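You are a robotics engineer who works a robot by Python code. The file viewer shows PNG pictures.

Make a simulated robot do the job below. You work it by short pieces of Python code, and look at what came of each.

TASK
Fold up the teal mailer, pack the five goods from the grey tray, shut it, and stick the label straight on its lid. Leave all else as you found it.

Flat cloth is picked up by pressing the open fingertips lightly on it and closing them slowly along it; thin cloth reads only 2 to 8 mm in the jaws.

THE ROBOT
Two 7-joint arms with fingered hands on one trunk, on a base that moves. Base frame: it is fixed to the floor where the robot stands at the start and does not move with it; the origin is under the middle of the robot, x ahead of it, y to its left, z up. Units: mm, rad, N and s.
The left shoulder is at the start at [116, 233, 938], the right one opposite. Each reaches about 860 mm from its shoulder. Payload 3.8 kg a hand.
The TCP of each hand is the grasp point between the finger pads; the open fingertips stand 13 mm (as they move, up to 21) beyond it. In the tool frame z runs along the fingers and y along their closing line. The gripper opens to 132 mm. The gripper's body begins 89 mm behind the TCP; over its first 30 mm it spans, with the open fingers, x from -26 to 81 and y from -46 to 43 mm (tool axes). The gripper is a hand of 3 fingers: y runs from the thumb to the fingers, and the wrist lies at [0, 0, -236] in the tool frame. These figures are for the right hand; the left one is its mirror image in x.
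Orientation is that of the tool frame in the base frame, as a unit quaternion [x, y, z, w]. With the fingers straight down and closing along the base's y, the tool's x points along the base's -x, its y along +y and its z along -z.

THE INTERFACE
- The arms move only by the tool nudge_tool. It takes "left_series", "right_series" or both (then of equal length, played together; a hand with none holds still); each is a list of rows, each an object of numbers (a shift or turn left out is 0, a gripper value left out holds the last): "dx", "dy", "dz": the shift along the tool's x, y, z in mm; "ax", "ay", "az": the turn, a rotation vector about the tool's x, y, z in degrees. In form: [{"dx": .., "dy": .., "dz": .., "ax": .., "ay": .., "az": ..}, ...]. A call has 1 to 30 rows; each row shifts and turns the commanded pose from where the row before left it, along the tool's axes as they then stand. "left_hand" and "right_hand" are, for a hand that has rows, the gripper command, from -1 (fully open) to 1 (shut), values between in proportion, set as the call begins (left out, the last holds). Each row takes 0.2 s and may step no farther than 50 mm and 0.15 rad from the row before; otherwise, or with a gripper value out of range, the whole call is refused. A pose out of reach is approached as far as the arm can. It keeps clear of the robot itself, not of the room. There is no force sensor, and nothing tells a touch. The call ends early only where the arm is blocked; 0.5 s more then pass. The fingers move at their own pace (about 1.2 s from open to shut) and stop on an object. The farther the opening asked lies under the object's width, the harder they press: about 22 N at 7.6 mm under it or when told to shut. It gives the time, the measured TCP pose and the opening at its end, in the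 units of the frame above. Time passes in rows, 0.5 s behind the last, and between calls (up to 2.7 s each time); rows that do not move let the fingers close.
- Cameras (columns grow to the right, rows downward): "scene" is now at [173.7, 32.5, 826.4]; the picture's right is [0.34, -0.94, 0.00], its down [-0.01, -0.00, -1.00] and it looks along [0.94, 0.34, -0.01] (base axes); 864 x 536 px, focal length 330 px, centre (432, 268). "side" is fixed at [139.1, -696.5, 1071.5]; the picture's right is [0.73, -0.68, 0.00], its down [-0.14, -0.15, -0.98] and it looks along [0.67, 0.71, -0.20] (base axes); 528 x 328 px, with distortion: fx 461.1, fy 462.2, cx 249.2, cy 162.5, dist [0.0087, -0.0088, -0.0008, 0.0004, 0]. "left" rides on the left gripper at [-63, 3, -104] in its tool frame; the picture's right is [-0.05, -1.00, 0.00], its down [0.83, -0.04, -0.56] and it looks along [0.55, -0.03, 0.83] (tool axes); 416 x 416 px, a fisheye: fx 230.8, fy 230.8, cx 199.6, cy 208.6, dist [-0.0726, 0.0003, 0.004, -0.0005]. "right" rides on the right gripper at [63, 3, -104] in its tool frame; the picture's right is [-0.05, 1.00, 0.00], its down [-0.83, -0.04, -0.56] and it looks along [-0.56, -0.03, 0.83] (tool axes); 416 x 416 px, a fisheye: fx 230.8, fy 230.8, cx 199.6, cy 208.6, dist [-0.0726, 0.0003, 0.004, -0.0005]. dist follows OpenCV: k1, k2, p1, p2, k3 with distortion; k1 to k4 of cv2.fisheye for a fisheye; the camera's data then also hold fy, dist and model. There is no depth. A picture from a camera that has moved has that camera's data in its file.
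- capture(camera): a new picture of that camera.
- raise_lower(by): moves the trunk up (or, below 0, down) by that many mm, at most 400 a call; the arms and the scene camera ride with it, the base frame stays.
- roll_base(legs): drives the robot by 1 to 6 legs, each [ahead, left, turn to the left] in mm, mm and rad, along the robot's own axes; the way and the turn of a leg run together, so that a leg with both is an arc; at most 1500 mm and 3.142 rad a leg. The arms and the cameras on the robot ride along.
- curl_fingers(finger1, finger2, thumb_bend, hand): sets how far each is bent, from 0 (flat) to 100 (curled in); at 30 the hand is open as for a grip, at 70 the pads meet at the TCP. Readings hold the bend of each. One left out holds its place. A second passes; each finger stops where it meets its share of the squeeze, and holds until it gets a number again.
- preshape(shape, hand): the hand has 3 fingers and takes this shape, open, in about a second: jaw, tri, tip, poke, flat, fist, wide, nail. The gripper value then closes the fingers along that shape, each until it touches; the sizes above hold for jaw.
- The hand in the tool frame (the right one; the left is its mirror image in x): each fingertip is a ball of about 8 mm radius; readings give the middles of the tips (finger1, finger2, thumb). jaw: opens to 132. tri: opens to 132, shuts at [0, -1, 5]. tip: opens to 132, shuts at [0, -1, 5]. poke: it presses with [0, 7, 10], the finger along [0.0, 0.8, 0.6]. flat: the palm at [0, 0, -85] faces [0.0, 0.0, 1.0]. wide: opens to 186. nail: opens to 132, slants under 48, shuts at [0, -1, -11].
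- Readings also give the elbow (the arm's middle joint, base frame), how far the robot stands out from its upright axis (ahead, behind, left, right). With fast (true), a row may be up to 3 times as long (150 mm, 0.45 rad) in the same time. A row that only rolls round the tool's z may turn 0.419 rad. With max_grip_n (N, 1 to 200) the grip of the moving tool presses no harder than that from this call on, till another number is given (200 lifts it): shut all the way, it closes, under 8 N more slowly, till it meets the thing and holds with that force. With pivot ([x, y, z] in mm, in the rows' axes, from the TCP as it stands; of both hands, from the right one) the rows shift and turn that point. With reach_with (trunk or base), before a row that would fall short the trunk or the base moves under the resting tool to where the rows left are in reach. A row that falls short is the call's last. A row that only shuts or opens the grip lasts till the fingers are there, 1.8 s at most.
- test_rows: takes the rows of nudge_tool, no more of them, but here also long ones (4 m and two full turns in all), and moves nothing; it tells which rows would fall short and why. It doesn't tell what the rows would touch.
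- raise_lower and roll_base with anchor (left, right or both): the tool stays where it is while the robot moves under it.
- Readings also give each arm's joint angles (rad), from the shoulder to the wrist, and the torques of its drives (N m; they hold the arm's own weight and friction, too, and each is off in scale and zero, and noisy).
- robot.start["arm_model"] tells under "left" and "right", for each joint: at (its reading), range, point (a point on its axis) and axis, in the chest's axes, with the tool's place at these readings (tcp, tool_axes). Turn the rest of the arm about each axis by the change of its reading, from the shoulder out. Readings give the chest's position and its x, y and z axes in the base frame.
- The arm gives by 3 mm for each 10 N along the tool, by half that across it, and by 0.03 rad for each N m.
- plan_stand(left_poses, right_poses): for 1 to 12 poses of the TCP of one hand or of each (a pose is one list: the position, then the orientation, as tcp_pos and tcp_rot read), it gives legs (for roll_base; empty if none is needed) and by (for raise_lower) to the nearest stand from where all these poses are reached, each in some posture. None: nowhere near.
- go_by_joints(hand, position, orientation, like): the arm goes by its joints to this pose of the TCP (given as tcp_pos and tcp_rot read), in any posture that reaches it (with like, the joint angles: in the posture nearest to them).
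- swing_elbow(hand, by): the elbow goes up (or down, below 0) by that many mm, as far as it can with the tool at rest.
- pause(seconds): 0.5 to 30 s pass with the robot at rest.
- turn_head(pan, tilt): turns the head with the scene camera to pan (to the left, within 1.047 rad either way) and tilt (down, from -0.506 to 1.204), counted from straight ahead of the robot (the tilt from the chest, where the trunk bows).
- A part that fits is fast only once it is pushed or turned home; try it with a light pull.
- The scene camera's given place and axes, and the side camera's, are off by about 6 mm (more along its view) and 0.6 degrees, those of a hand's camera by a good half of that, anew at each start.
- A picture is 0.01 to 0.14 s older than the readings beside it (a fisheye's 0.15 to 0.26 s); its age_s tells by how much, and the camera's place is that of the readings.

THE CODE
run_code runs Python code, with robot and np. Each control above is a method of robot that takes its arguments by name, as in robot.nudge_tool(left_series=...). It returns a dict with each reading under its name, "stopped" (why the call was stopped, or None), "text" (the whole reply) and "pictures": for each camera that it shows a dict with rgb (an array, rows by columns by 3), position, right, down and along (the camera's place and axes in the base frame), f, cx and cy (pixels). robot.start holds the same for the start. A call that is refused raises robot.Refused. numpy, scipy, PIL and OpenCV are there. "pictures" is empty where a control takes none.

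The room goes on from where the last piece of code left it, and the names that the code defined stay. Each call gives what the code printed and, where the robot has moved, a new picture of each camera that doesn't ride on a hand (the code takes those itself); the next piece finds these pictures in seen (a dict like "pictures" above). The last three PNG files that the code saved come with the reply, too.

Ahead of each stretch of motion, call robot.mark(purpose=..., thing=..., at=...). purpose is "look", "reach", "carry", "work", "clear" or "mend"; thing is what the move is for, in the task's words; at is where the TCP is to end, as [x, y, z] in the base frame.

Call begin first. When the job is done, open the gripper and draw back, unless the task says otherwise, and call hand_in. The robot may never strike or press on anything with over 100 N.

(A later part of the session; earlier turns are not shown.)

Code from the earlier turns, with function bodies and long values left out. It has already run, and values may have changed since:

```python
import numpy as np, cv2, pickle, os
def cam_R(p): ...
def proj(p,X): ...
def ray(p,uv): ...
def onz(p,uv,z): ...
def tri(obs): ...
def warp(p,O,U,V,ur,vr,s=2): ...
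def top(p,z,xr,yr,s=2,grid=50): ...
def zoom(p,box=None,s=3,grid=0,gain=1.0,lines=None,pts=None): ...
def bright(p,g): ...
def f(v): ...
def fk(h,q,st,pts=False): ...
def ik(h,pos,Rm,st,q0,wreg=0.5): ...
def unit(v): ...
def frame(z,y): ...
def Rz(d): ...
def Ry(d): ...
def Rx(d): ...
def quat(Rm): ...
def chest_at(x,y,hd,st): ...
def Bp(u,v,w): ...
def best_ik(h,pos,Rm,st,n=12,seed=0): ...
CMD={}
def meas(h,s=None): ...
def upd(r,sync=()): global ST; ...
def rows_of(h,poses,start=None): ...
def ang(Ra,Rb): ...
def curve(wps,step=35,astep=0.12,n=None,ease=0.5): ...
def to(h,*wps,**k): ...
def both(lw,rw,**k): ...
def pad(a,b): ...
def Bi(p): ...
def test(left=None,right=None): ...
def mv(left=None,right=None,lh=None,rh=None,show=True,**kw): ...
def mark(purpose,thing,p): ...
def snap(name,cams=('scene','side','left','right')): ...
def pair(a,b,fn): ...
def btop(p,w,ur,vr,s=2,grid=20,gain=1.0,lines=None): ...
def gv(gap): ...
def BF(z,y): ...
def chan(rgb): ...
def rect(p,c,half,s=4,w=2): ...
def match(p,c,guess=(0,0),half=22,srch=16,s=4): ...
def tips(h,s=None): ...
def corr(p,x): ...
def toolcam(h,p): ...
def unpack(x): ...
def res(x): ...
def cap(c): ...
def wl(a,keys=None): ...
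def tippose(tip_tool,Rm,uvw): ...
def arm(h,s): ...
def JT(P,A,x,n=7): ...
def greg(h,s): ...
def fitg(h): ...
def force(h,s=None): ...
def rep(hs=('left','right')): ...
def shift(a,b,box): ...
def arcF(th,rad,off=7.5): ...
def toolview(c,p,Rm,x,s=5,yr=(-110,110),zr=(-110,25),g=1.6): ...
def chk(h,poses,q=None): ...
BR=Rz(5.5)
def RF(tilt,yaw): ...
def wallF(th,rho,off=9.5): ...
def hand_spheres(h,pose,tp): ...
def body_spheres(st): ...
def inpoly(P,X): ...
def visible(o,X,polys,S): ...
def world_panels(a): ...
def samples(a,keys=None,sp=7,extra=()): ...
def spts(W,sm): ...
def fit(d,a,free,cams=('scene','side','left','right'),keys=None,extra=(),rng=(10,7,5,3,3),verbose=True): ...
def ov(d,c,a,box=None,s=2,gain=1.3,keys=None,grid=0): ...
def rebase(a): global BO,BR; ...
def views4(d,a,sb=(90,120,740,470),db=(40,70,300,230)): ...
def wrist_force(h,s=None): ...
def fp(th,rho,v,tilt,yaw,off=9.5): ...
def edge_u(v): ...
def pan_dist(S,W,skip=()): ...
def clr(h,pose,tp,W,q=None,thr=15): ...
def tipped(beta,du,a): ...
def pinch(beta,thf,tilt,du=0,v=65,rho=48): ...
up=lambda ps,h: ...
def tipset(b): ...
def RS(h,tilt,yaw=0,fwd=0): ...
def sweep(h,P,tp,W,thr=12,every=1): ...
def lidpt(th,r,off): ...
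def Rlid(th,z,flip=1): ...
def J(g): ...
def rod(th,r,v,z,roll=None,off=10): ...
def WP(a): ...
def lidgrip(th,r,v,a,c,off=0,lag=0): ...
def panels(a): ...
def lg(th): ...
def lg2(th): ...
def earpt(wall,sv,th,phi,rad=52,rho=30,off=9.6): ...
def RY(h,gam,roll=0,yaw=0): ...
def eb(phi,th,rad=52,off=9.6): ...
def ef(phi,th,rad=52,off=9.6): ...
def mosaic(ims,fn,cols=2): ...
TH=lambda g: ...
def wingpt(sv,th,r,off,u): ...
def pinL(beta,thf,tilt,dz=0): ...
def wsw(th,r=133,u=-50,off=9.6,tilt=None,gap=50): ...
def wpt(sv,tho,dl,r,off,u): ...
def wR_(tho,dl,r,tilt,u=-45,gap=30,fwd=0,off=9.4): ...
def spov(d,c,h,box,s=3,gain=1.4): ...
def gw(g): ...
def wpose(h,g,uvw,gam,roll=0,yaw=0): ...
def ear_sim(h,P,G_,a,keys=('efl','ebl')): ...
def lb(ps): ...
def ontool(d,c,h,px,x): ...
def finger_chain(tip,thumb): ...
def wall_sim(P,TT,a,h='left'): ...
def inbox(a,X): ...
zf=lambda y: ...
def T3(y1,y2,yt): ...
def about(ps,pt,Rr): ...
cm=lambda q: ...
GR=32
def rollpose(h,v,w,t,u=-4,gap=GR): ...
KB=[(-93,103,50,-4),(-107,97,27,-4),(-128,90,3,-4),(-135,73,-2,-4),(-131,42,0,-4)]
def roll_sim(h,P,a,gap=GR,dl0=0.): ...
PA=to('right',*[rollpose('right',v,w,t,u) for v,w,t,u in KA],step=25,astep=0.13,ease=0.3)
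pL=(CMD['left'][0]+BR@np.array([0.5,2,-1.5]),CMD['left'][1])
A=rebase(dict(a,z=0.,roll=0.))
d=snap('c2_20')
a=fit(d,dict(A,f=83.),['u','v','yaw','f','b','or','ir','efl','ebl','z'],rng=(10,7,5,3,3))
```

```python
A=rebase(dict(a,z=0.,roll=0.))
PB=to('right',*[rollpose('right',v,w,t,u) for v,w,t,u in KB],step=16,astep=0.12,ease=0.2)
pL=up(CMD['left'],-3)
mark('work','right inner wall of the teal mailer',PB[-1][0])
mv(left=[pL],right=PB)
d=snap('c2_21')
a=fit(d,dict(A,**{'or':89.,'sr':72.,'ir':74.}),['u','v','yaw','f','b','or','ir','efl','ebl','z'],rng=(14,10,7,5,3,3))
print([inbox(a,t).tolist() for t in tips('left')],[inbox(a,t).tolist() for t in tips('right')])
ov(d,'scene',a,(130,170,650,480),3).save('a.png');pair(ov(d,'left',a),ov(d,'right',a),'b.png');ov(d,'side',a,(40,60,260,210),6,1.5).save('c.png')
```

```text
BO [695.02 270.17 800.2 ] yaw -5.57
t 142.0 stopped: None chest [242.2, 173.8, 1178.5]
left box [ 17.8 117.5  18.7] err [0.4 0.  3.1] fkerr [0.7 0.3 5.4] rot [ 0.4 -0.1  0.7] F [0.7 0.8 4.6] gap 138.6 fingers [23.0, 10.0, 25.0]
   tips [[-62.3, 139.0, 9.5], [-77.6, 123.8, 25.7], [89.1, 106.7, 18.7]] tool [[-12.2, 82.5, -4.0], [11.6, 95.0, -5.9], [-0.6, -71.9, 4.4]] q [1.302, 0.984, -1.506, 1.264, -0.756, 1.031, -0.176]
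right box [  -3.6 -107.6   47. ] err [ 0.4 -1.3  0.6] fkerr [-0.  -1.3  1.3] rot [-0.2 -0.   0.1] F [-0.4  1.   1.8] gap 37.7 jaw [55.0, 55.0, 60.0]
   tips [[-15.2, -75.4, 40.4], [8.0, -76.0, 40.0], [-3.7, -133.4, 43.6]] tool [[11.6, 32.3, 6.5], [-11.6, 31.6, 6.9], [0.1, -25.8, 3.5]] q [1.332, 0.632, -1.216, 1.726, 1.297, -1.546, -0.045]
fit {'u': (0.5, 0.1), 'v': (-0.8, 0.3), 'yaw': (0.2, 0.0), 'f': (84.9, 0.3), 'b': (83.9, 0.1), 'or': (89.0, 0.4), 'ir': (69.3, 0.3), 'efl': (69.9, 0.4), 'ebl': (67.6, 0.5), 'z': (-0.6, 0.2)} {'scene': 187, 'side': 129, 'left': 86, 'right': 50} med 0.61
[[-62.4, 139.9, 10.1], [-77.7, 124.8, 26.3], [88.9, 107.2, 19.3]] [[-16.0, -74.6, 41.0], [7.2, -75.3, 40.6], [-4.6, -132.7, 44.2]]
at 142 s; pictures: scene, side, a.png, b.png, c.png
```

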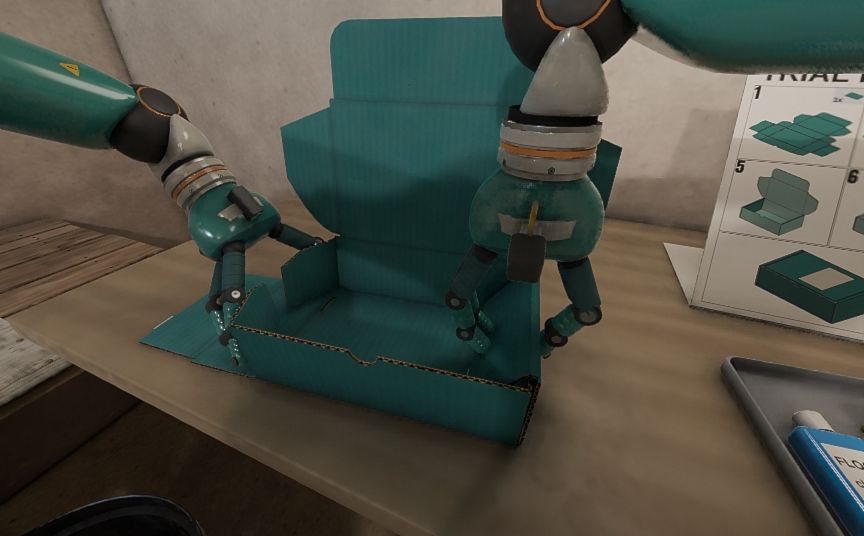

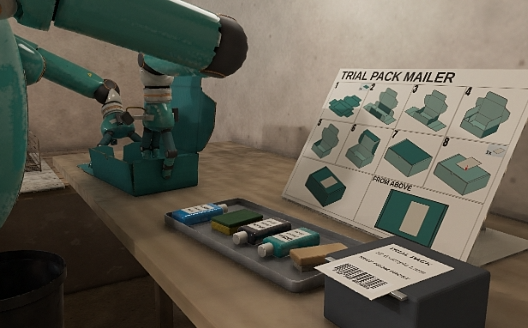

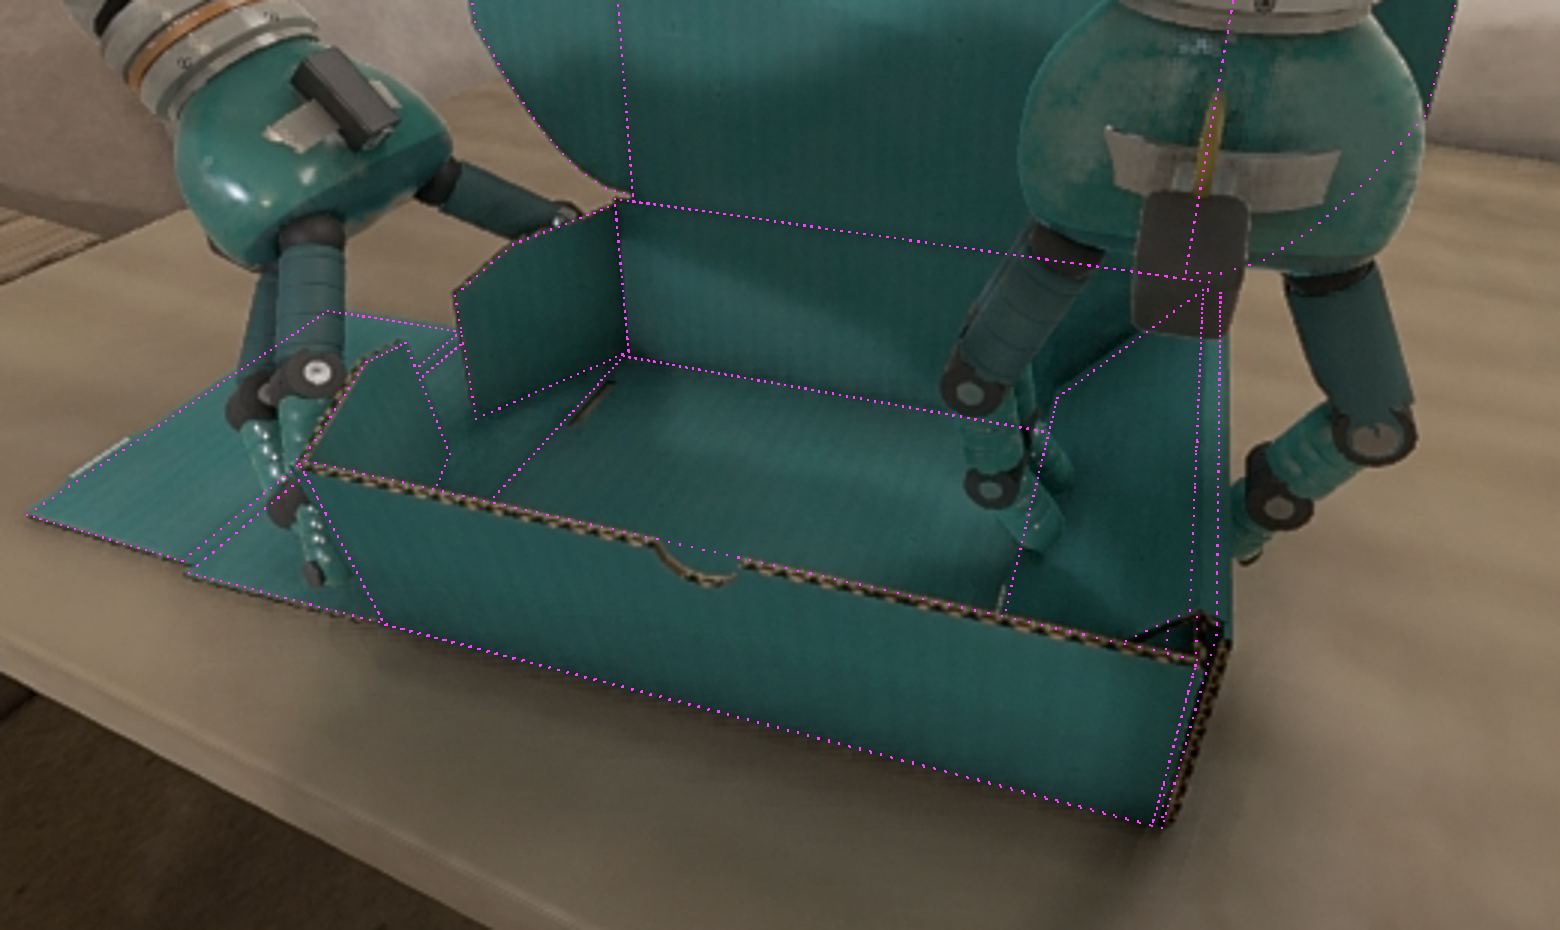

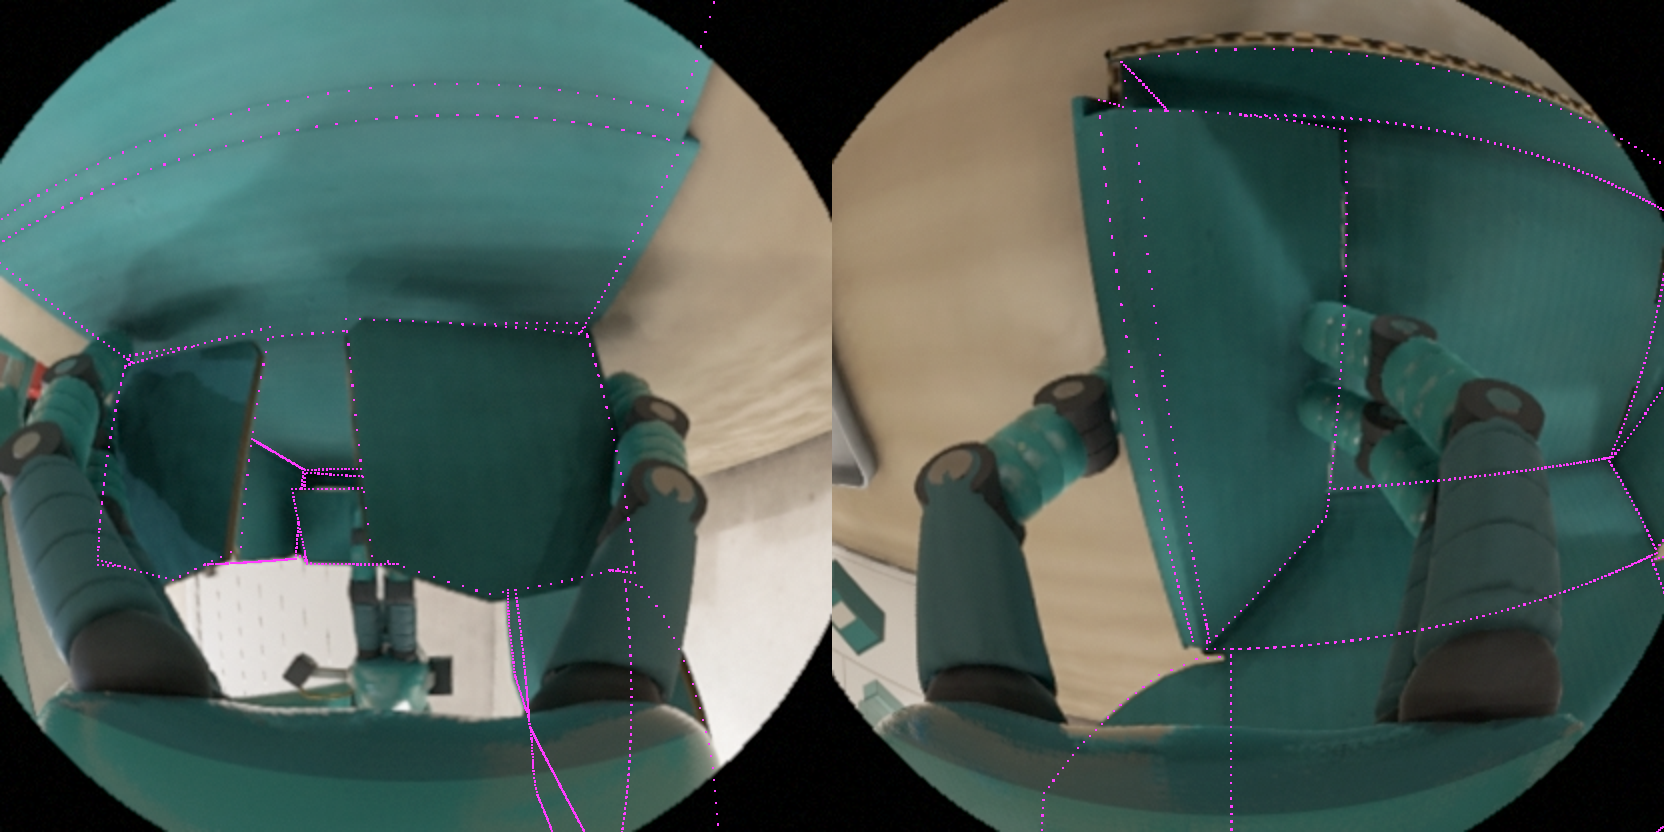

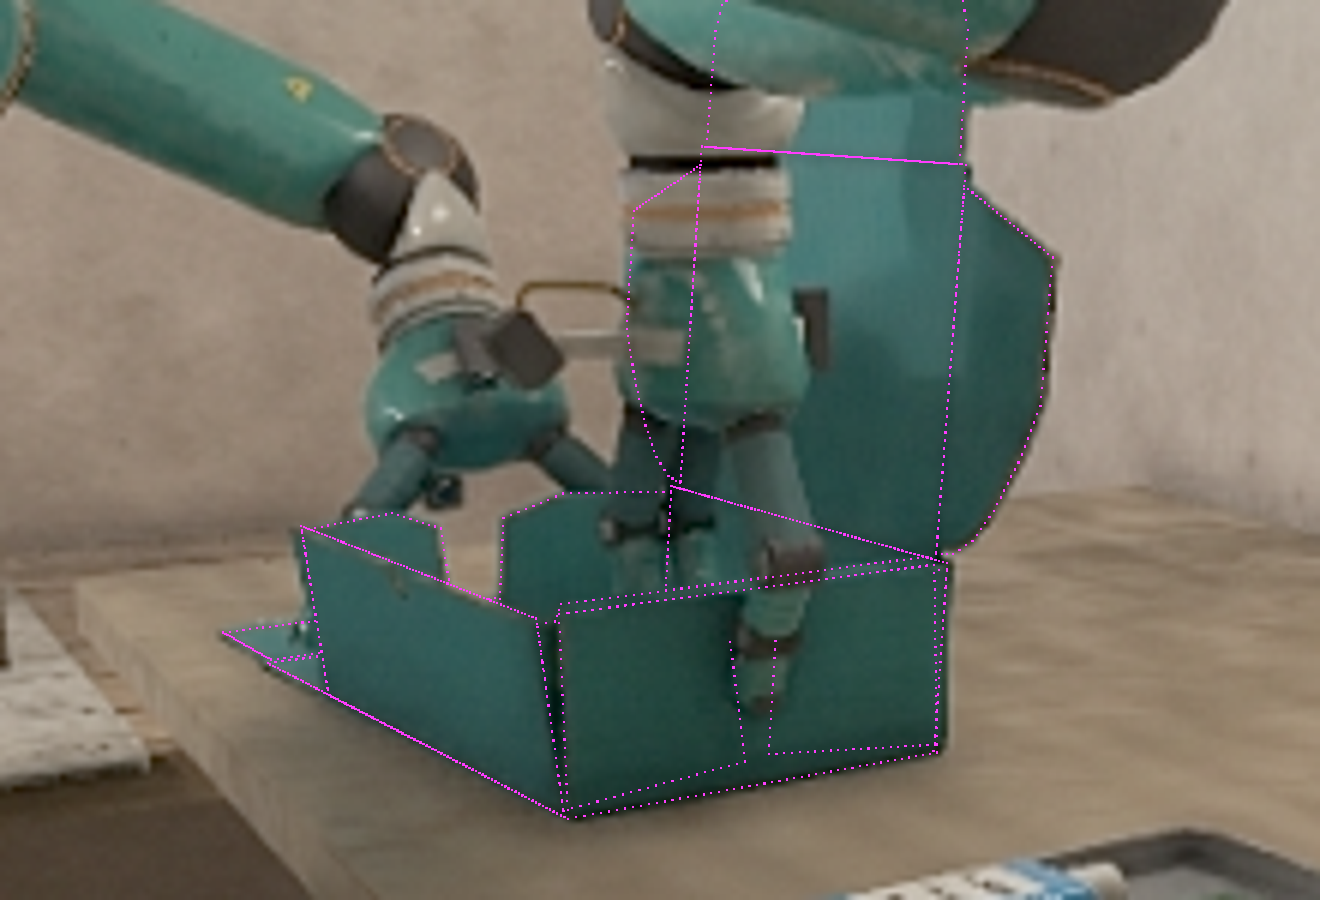

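```python
A=rebase(dict(a,z=0.))
pR=(Bp(-2,-112.5,41),RS('right',0))
P=to('right',pR,n=3)+[pR]*4
mark('work','right inner wall of the teal mailer',pR[0])
mv(right=P,rh=1)
d=snap('c2_22')
a=fit(d,dict(A,**{'or':90.,'sr':85.,'ir':90.}),['u','v','yaw','f','b','or','sr','ir','z'],rng=(14,10,7,5,3,3))
print([inbox(a,t).tolist() for t in tips('left')],[inbox(a,t).tolist() for t in tips('right')]);print(ST['text'][:60],[k for k in ST if not k.startswith(('left','right'))])
ov(d,'scene',a,(400,230,620,470),5).save('a.png');pair(zoom(d['right'],(60,0,300,340),3.5,gain=1.6),ov(d,'right',a,(60,0,300,340),3.5,1.6),'b.png');zoom(d['left'],(100,170,280,300),7,gain=1.8).save('c.png')
```

```text
BO [695.45 269.36 800.2 ] yaw -5.4
t 144.2 stopped: None chest [241.6, 173.5, 1178.6]
left box [ 16.3 120.4  20.6] err [-1.   2.2  5. ] fkerr [0.2 0.7 5.3] rot [ 0.3 -0.   0.7] F [1.3 2.6 4.5] gap 139.3 fingers [23.0, 10.0, 25.0]
   tips [[-63.8, 142.1, 11.5], [-79.1, 127.0, 27.8], [87.5, 109.3, 20.5]] tool [[-12.2, 82.5, -4.0], [11.6, 95.0, -5.9], [-0.6, -71.9, 4.4]] q [1.3, 0.984, -1.506, 1.262, -0.754, 1.031, -0.176]
right box [  -2.4 -115.    43.4] err [-0.4 -2.5  2.4] fkerr [-1.2 -2.   2.1] rot [-0.3 -0.1 -0.3] F [-2.3 -3.1  5. ] gap 19.8 jaw [68.0, 67.0, 65.0]
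   tips [[-14.8, -102.0, 40.9], [9.5, -101.9, 39.2], [-2.1, -129.3, 41.7]] tool [[12.4, 12.9, 2.4], [-11.9, 13.2, 4.1], [-0.4, -14.3, 1.8]] q [1.319, 0.646, -1.218, 1.728, 1.292, -1.541, -0.058]
fit {'u': (0.3, 0.2), 'v': (2.3, 0.2), 'yaw': (0.5, 0.0), 'f': (85.7, 0.2), 'b': (83.3, 0.1), 'or': (88.7, 0.3), 'sr': (89.5, 7.3), 'ir': (81.5, 7.4), 'z': (-0.4, 0.1)} {'scene': 178, 'side': 124, 'left': 98, 'right': 46} med 0.56
[[-62.9, 140.4, 11.9], [-78.3, 125.4, 28.1], [88.1, 106.2, 20.9]] [[-16.0, -104.2, 41.3], [8.3, -104.3, 39.6], [-3.6, -131.6, 42.1]]
t: 144.2
left_tcp_pos: [723.0, 387.7, 820.8]
left_tcp_rot: [ ['stopped', 'text', 't', 'trunk travel left (down, up)', 'robot x, y, heading', 'stands out', 'chest position', 'chest axes', 'head pan, tilt', 'pictures']
at 144 s; pictures: scene, side, a.png, b.png, c.png
```

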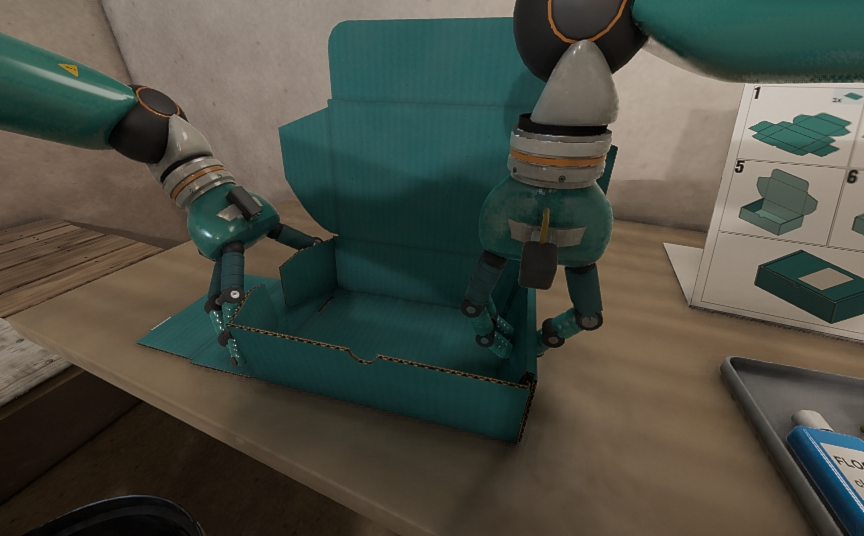

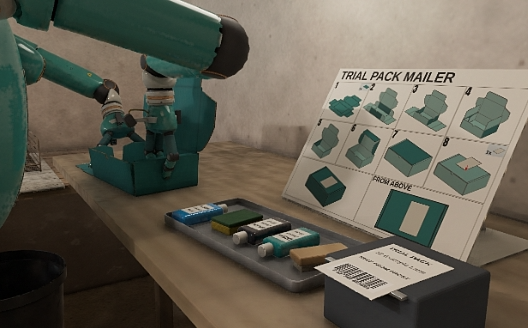

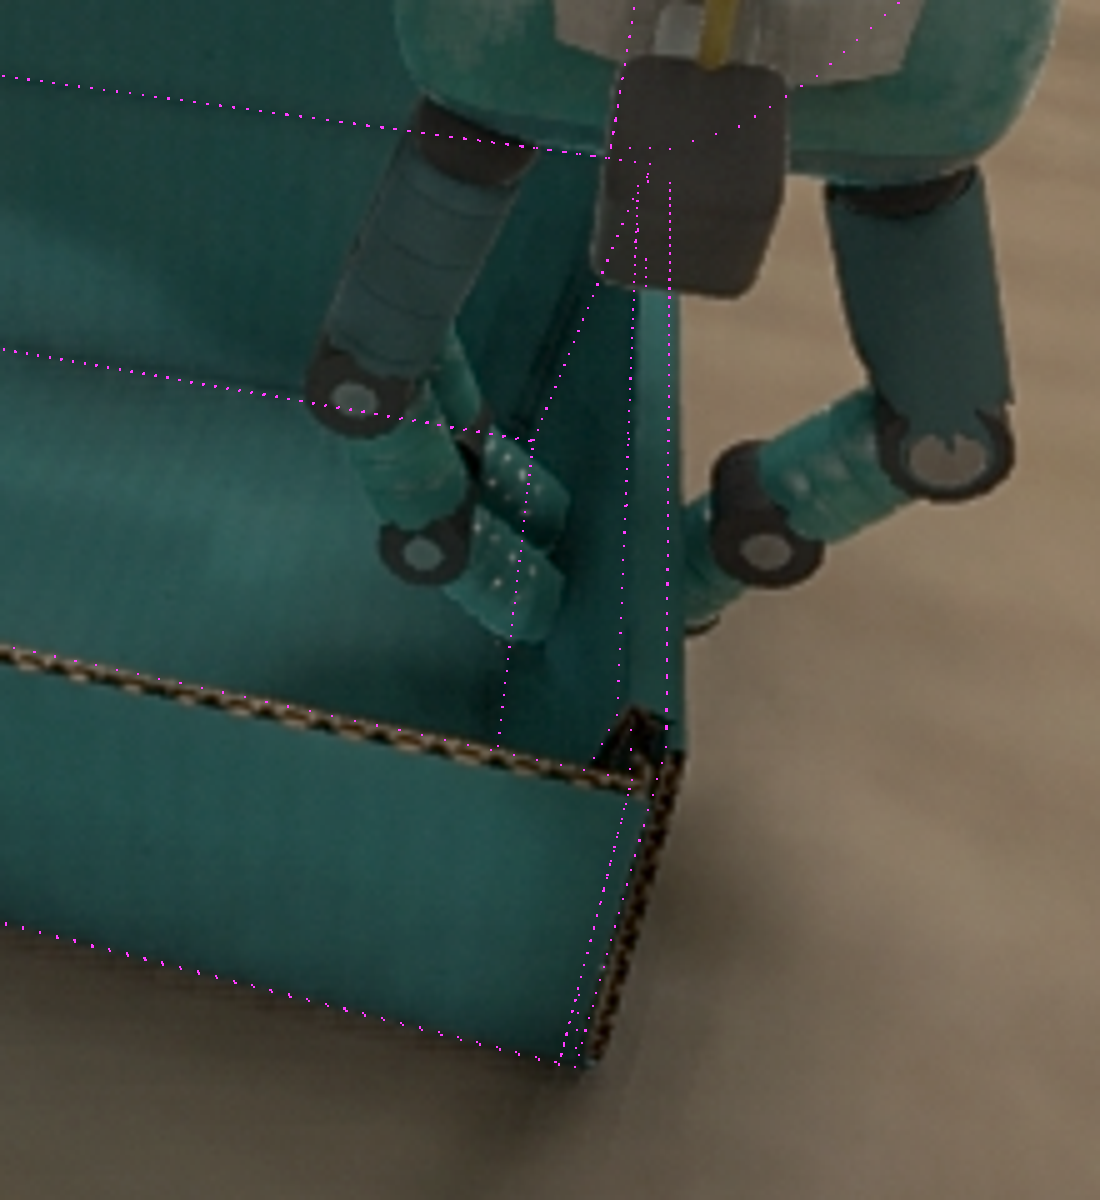

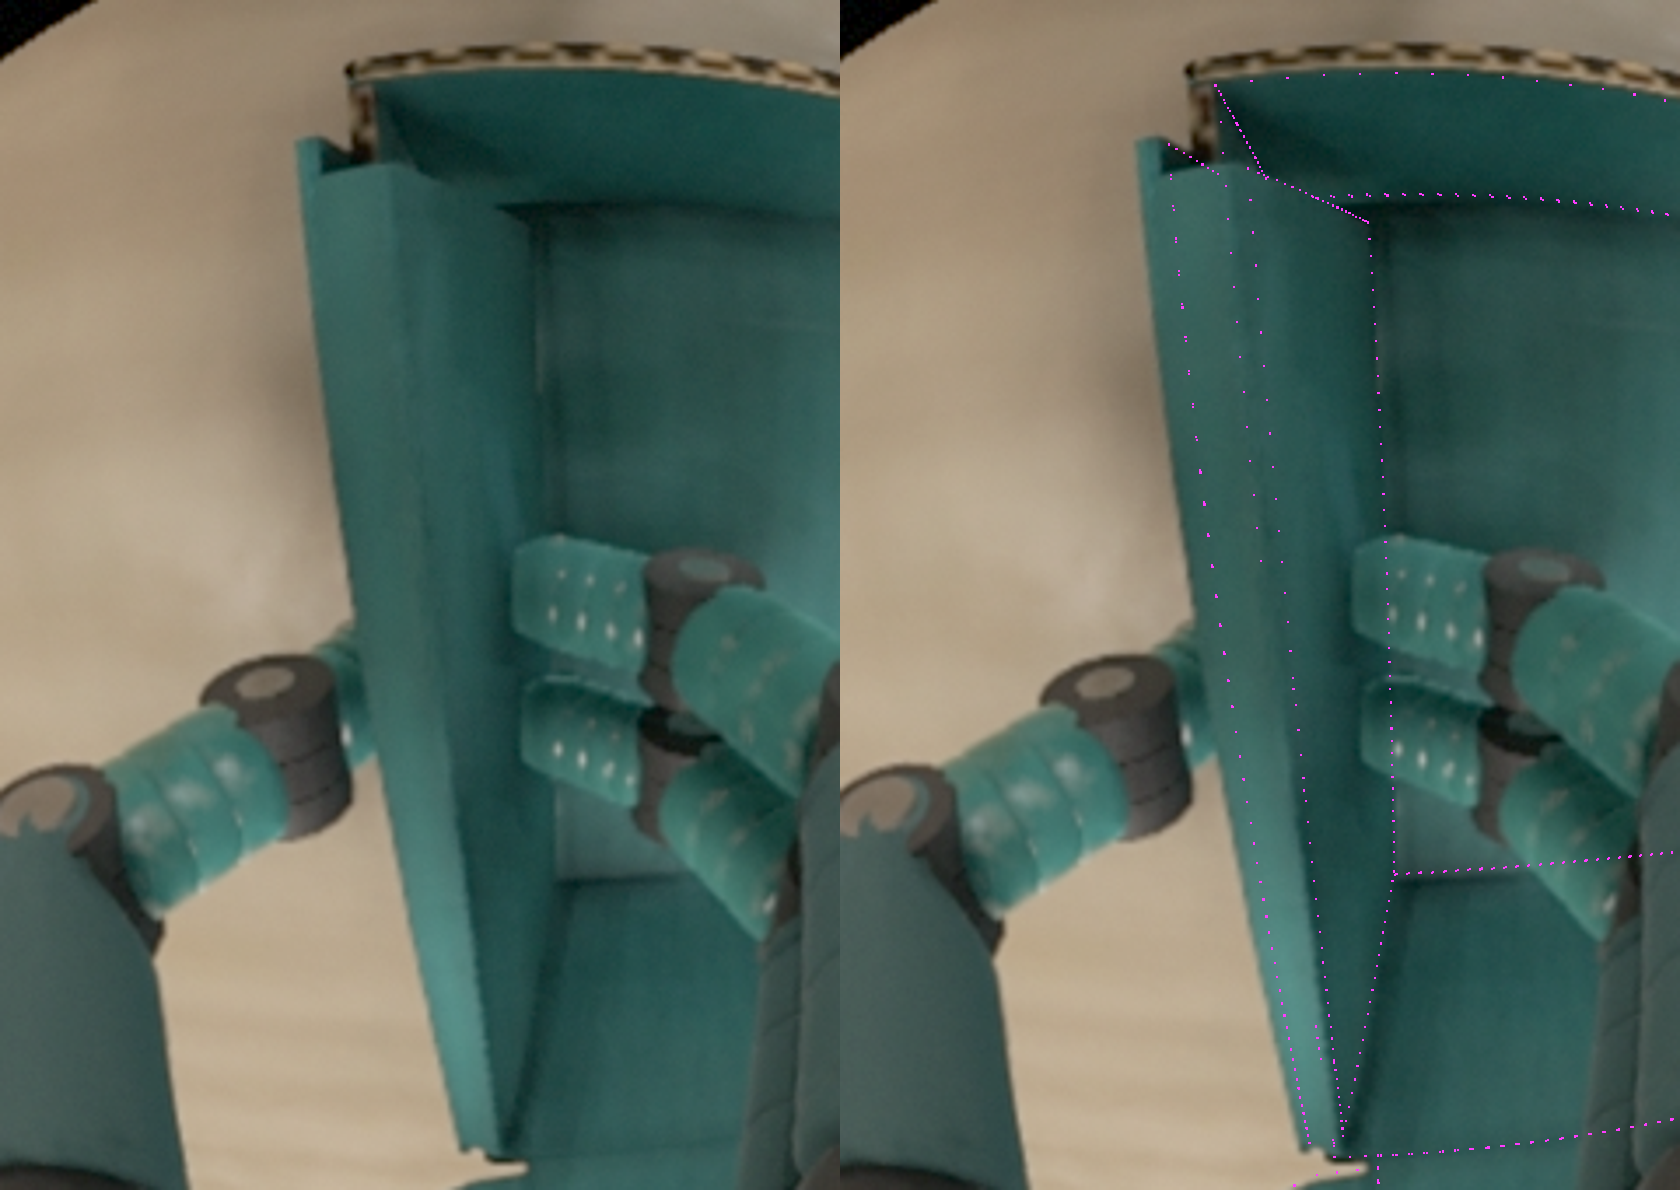

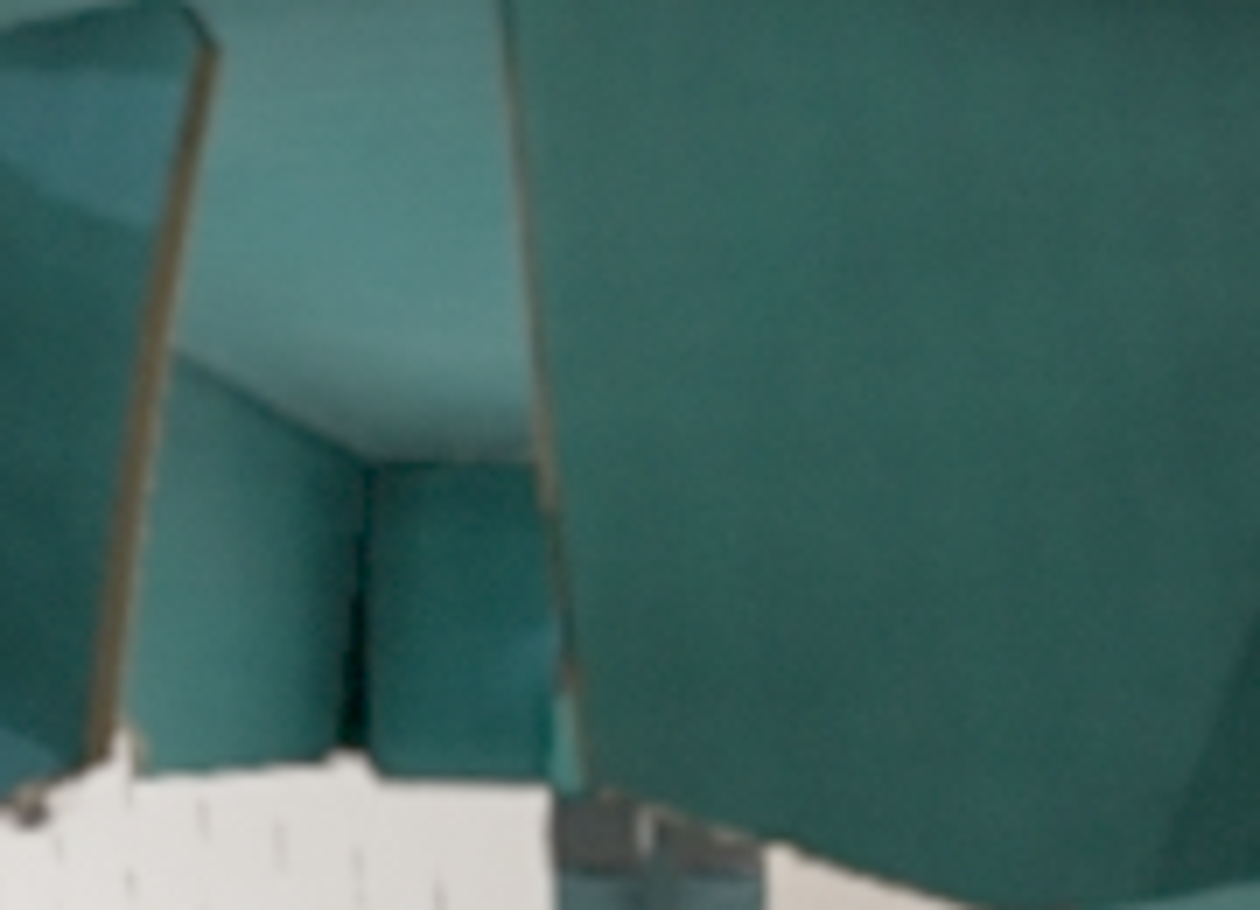

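```python
pR=(CMD['right'][0]+BR@np.array([0,-1,4.]),CMD['right'][1])
mark('work','right inner wall of the teal mailer',pR[0])
mv(right=[pR]*5,rh=1)
d=snap('c2_23')
a=fit(d,dict(a,ir=a['ir']+5),['u','v','yaw','f','b','or','ir','z'],rng=(7,5,3,3))
print([inbox(a,t).tolist() for t in tips('right')])
zoom(d['scene'],(400,230,620,470),5,gain=1.5).save('a.png');pair(zoom(d['right'],(60,0,300,340),3.5,gain=1.6),ov(d,'right',a,(60,0,300,340),3.5,1.6),'b.png')
```

```text
t 145.5 stopped: None chest [242.1, 173.7, 1178.5]
left box [ 16.5 120.5  20.6] err [-0.8  2.3  5. ] fkerr [0.6 0.9 5.2] rot [ 0.2 -0.   0.8] F [0.9 2.5 4.4] gap 139.4 fingers [23.0, 10.0, 25.0]
   tips [[-63.7, 142.0, 11.4], [-78.9, 126.8, 27.7], [87.7, 109.7, 20.6]] tool [[-12.2, 82.5, -4.0], [11.6, 95.0, -5.9], [-0.6, -71.9, 4.4]] q [1.3, 0.986, -1.506, 1.265, -0.754, 1.028, -0.175]
right box [  -1.7 -114.5   43.5] err [ 0.3 -1.  -1.5] fkerr [ 1.  -1.3  0.5] rot [-0.3 -0.1 -0.1] F [-1.2 -1.3 -0.8] gap 19.7 jaw [68.0, 67.0, 65.0]
   tips [[-14.1, -101.6, 41.0], [10.3, -101.4, 39.3], [-1.3, -128.8, 41.8]] tool [[12.4, 12.9, 2.4], [-11.9, 13.2, 4.1], [-0.4, -14.3, 1.8]] q [1.323, 0.651, -1.216, 1.731, 1.293, -1.541, -0.058]
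fit {'u': (1.6, 0.2), 'v': (3.2, 0.2), 'yaw': (0.7, 0.1), 'f': (83.5, 0.2), 'b': (84.1, 0.1), 'or': (87.9, 0.4), 'ir': (80.3, 0.3), 'z': (-1.6, 0.1)} {'scene': 183, 'side': 140, 'left': 97, 'right': 37} med 0.54
[[-17.0, -104.6, 42.6], [7.3, -104.6, 40.9], [-4.6, -132.0, 43.4]]
at 146 s; pictures: scene, side, a.png, b.png
```

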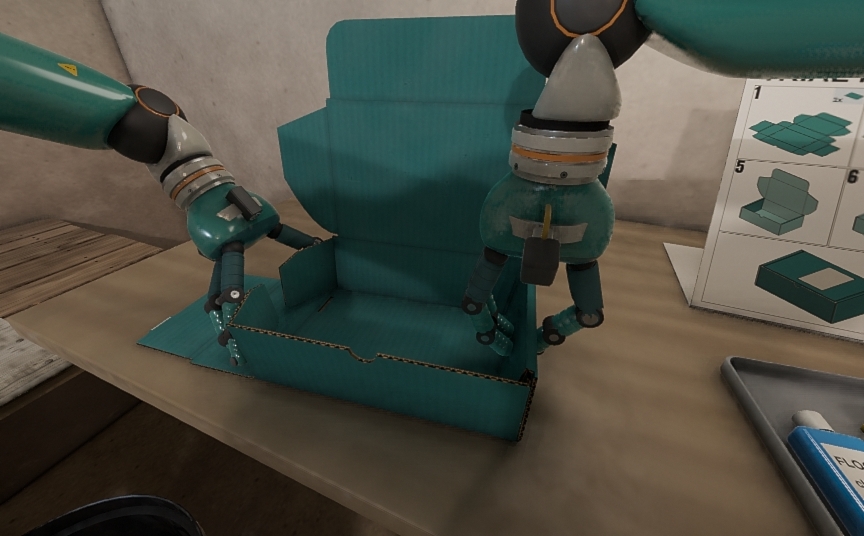

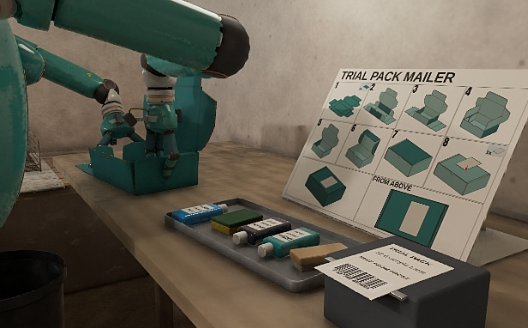

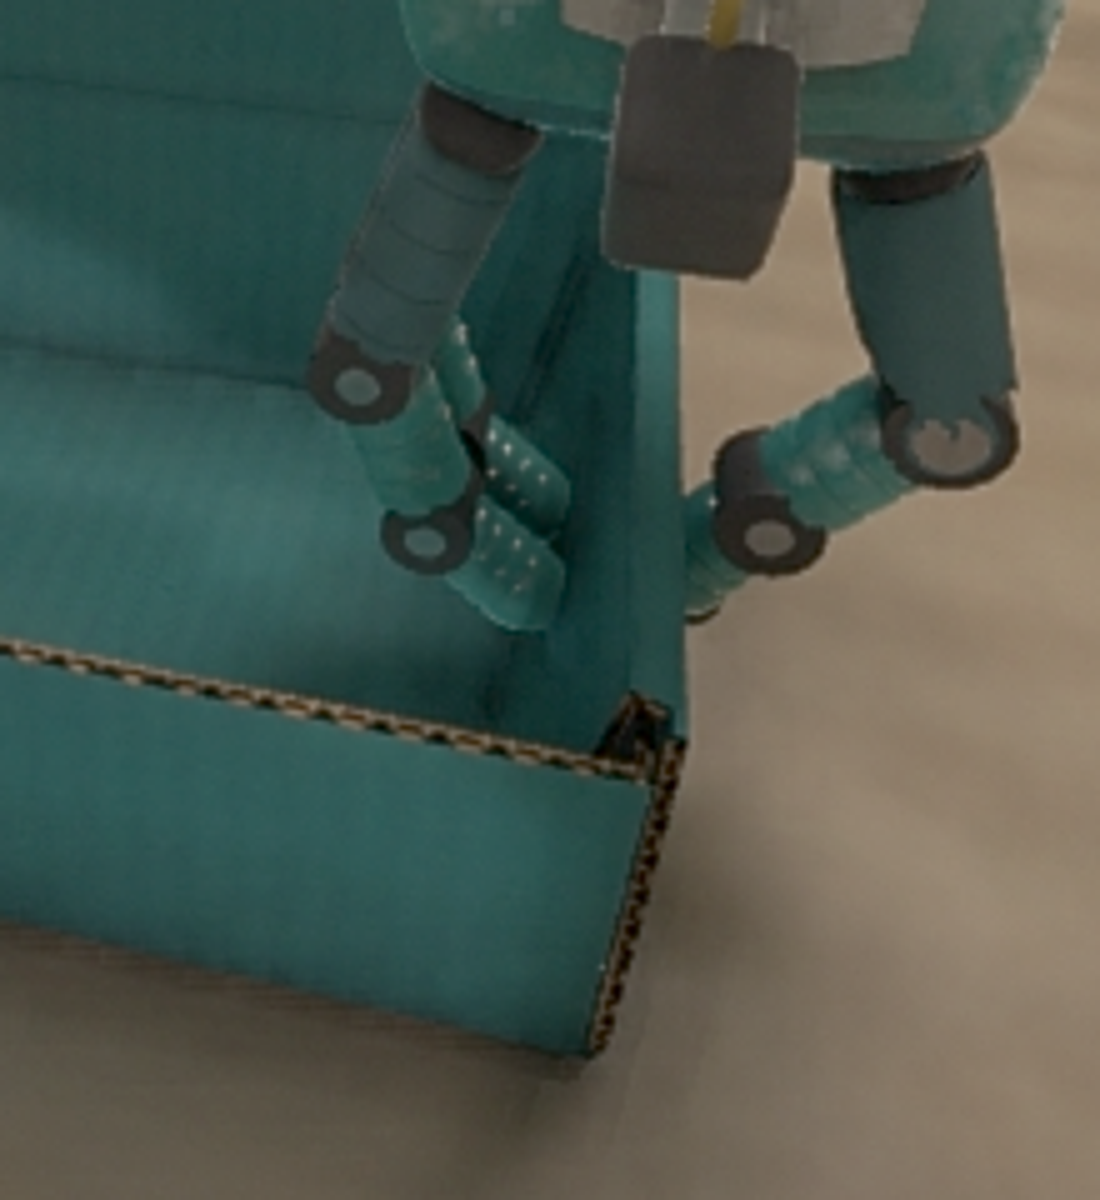

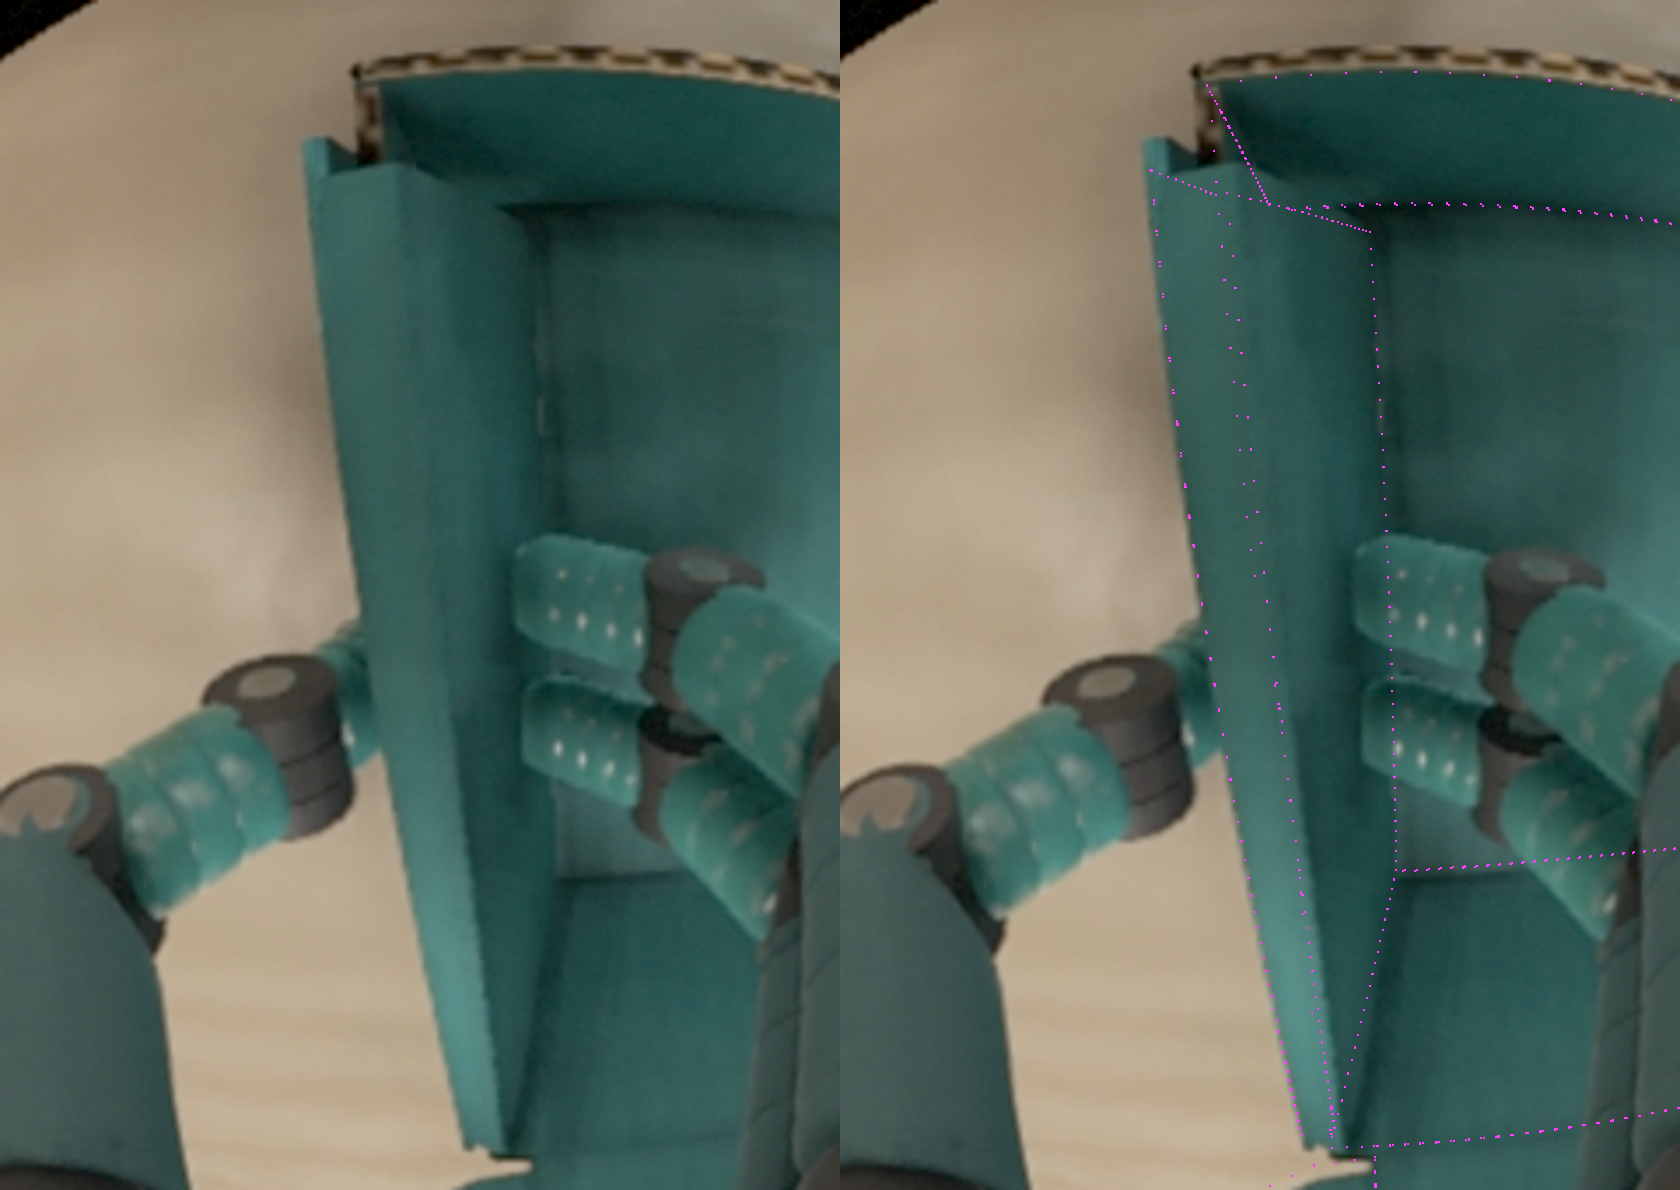

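```python
A=rebase(dict(a,z=0.))
c=CMD['right'];print(Bi(c[0]))
pR=(c[0]+BR@np.array([0,-7,0.5]),BR@Rx(11)@BR.T@c[1])
mark('work','right inner wall of the teal mailer',pR[0])
mv(right=to('right',pR,n=3)+[pR]*2,rh=1)
d=snap('c2_24')
a=fit(d,dict(A,**{'or':81.,'sr':85.,'ir':92.}),['u','v','yaw','f','b','or','ir','z'],rng=(10,7,5,3,3))
print([inbox(a,t).tolist() for t in tips('right')])
zoom(d['scene'],(400,230,620,470),5,gain=1.5).save('a.png');pair(zoom(d['right'],(60,0,300,340),3.5,gain=1.6),ov(d,'right',a,(60,0,300,340),3.5,1.6),'b.png')
```

```text
BO [697.32 272.37 800.2 ] yaw -4.67
[  -5.07 -116.62   45.  ]
t 146.6 stopped: None chest [241.6, 173.8, 1179.0]
left box [ 17.3 115.4  19. ] err [0.1 0.6 3.4] fkerr [ 0.7 -1.3  6.1] rot [ 0.2 -0.   0.8] F [ 0.4 -0.8  4.9] gap 139.5 fingers [23.0, 11.0, 25.0]
   tips [[-62.5, 137.9, 9.8], [-76.6, 121.7, 25.8], [87.9, 102.9, 19.4]] tool [[-12.2, 82.5, -4.0], [12.2, 93.5, -4.9], [0.3, -71.5, 4.6]] q [1.299, 0.981, -1.506, 1.264, -0.754, 1.028, -0.175]
right box [  -3.7 -124.5   43.5] err [ 1.4 -0.9 -2. ] fkerr [ 0.7 -0.5 -0.3] rot [-0.2  0.  -0.1] F [-1.   1.5 -1. ] gap 15.9 jaw [67.0, 66.0, 66.0]
   tips [[-15.8, -109.7, 41.0], [8.1, -109.8, 41.8], [-3.6, -135.4, 41.0]] tool [[12.3, 13.9, 5.2], [-11.6, 14.3, 4.4], [-0.3, -11.2, 0.4]] q [1.225, 0.78, -1.157, 1.836, 1.297, -1.361, -0.117]
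fit {'u': (-1.7, 0.2), 'v': (-3.7, 0.2), 'yaw': (0.0, 0.1), 'f': (86.7, 0.2), 'b': (83.6, 0.1), 'or': (87.0, 0.3), 'ir': (81.9, 0.3), 'z': (-0.5, 0.1)} {'scene': 194, 'side': 145, 'left': 80, 'right': 59} med 0.58
[[-14.1, -105.9, 41.6], [9.8, -106.0, 42.3], [-1.9, -131.7, 41.5]]
at 147 s; pictures: scene, side, a.png, b.png
```

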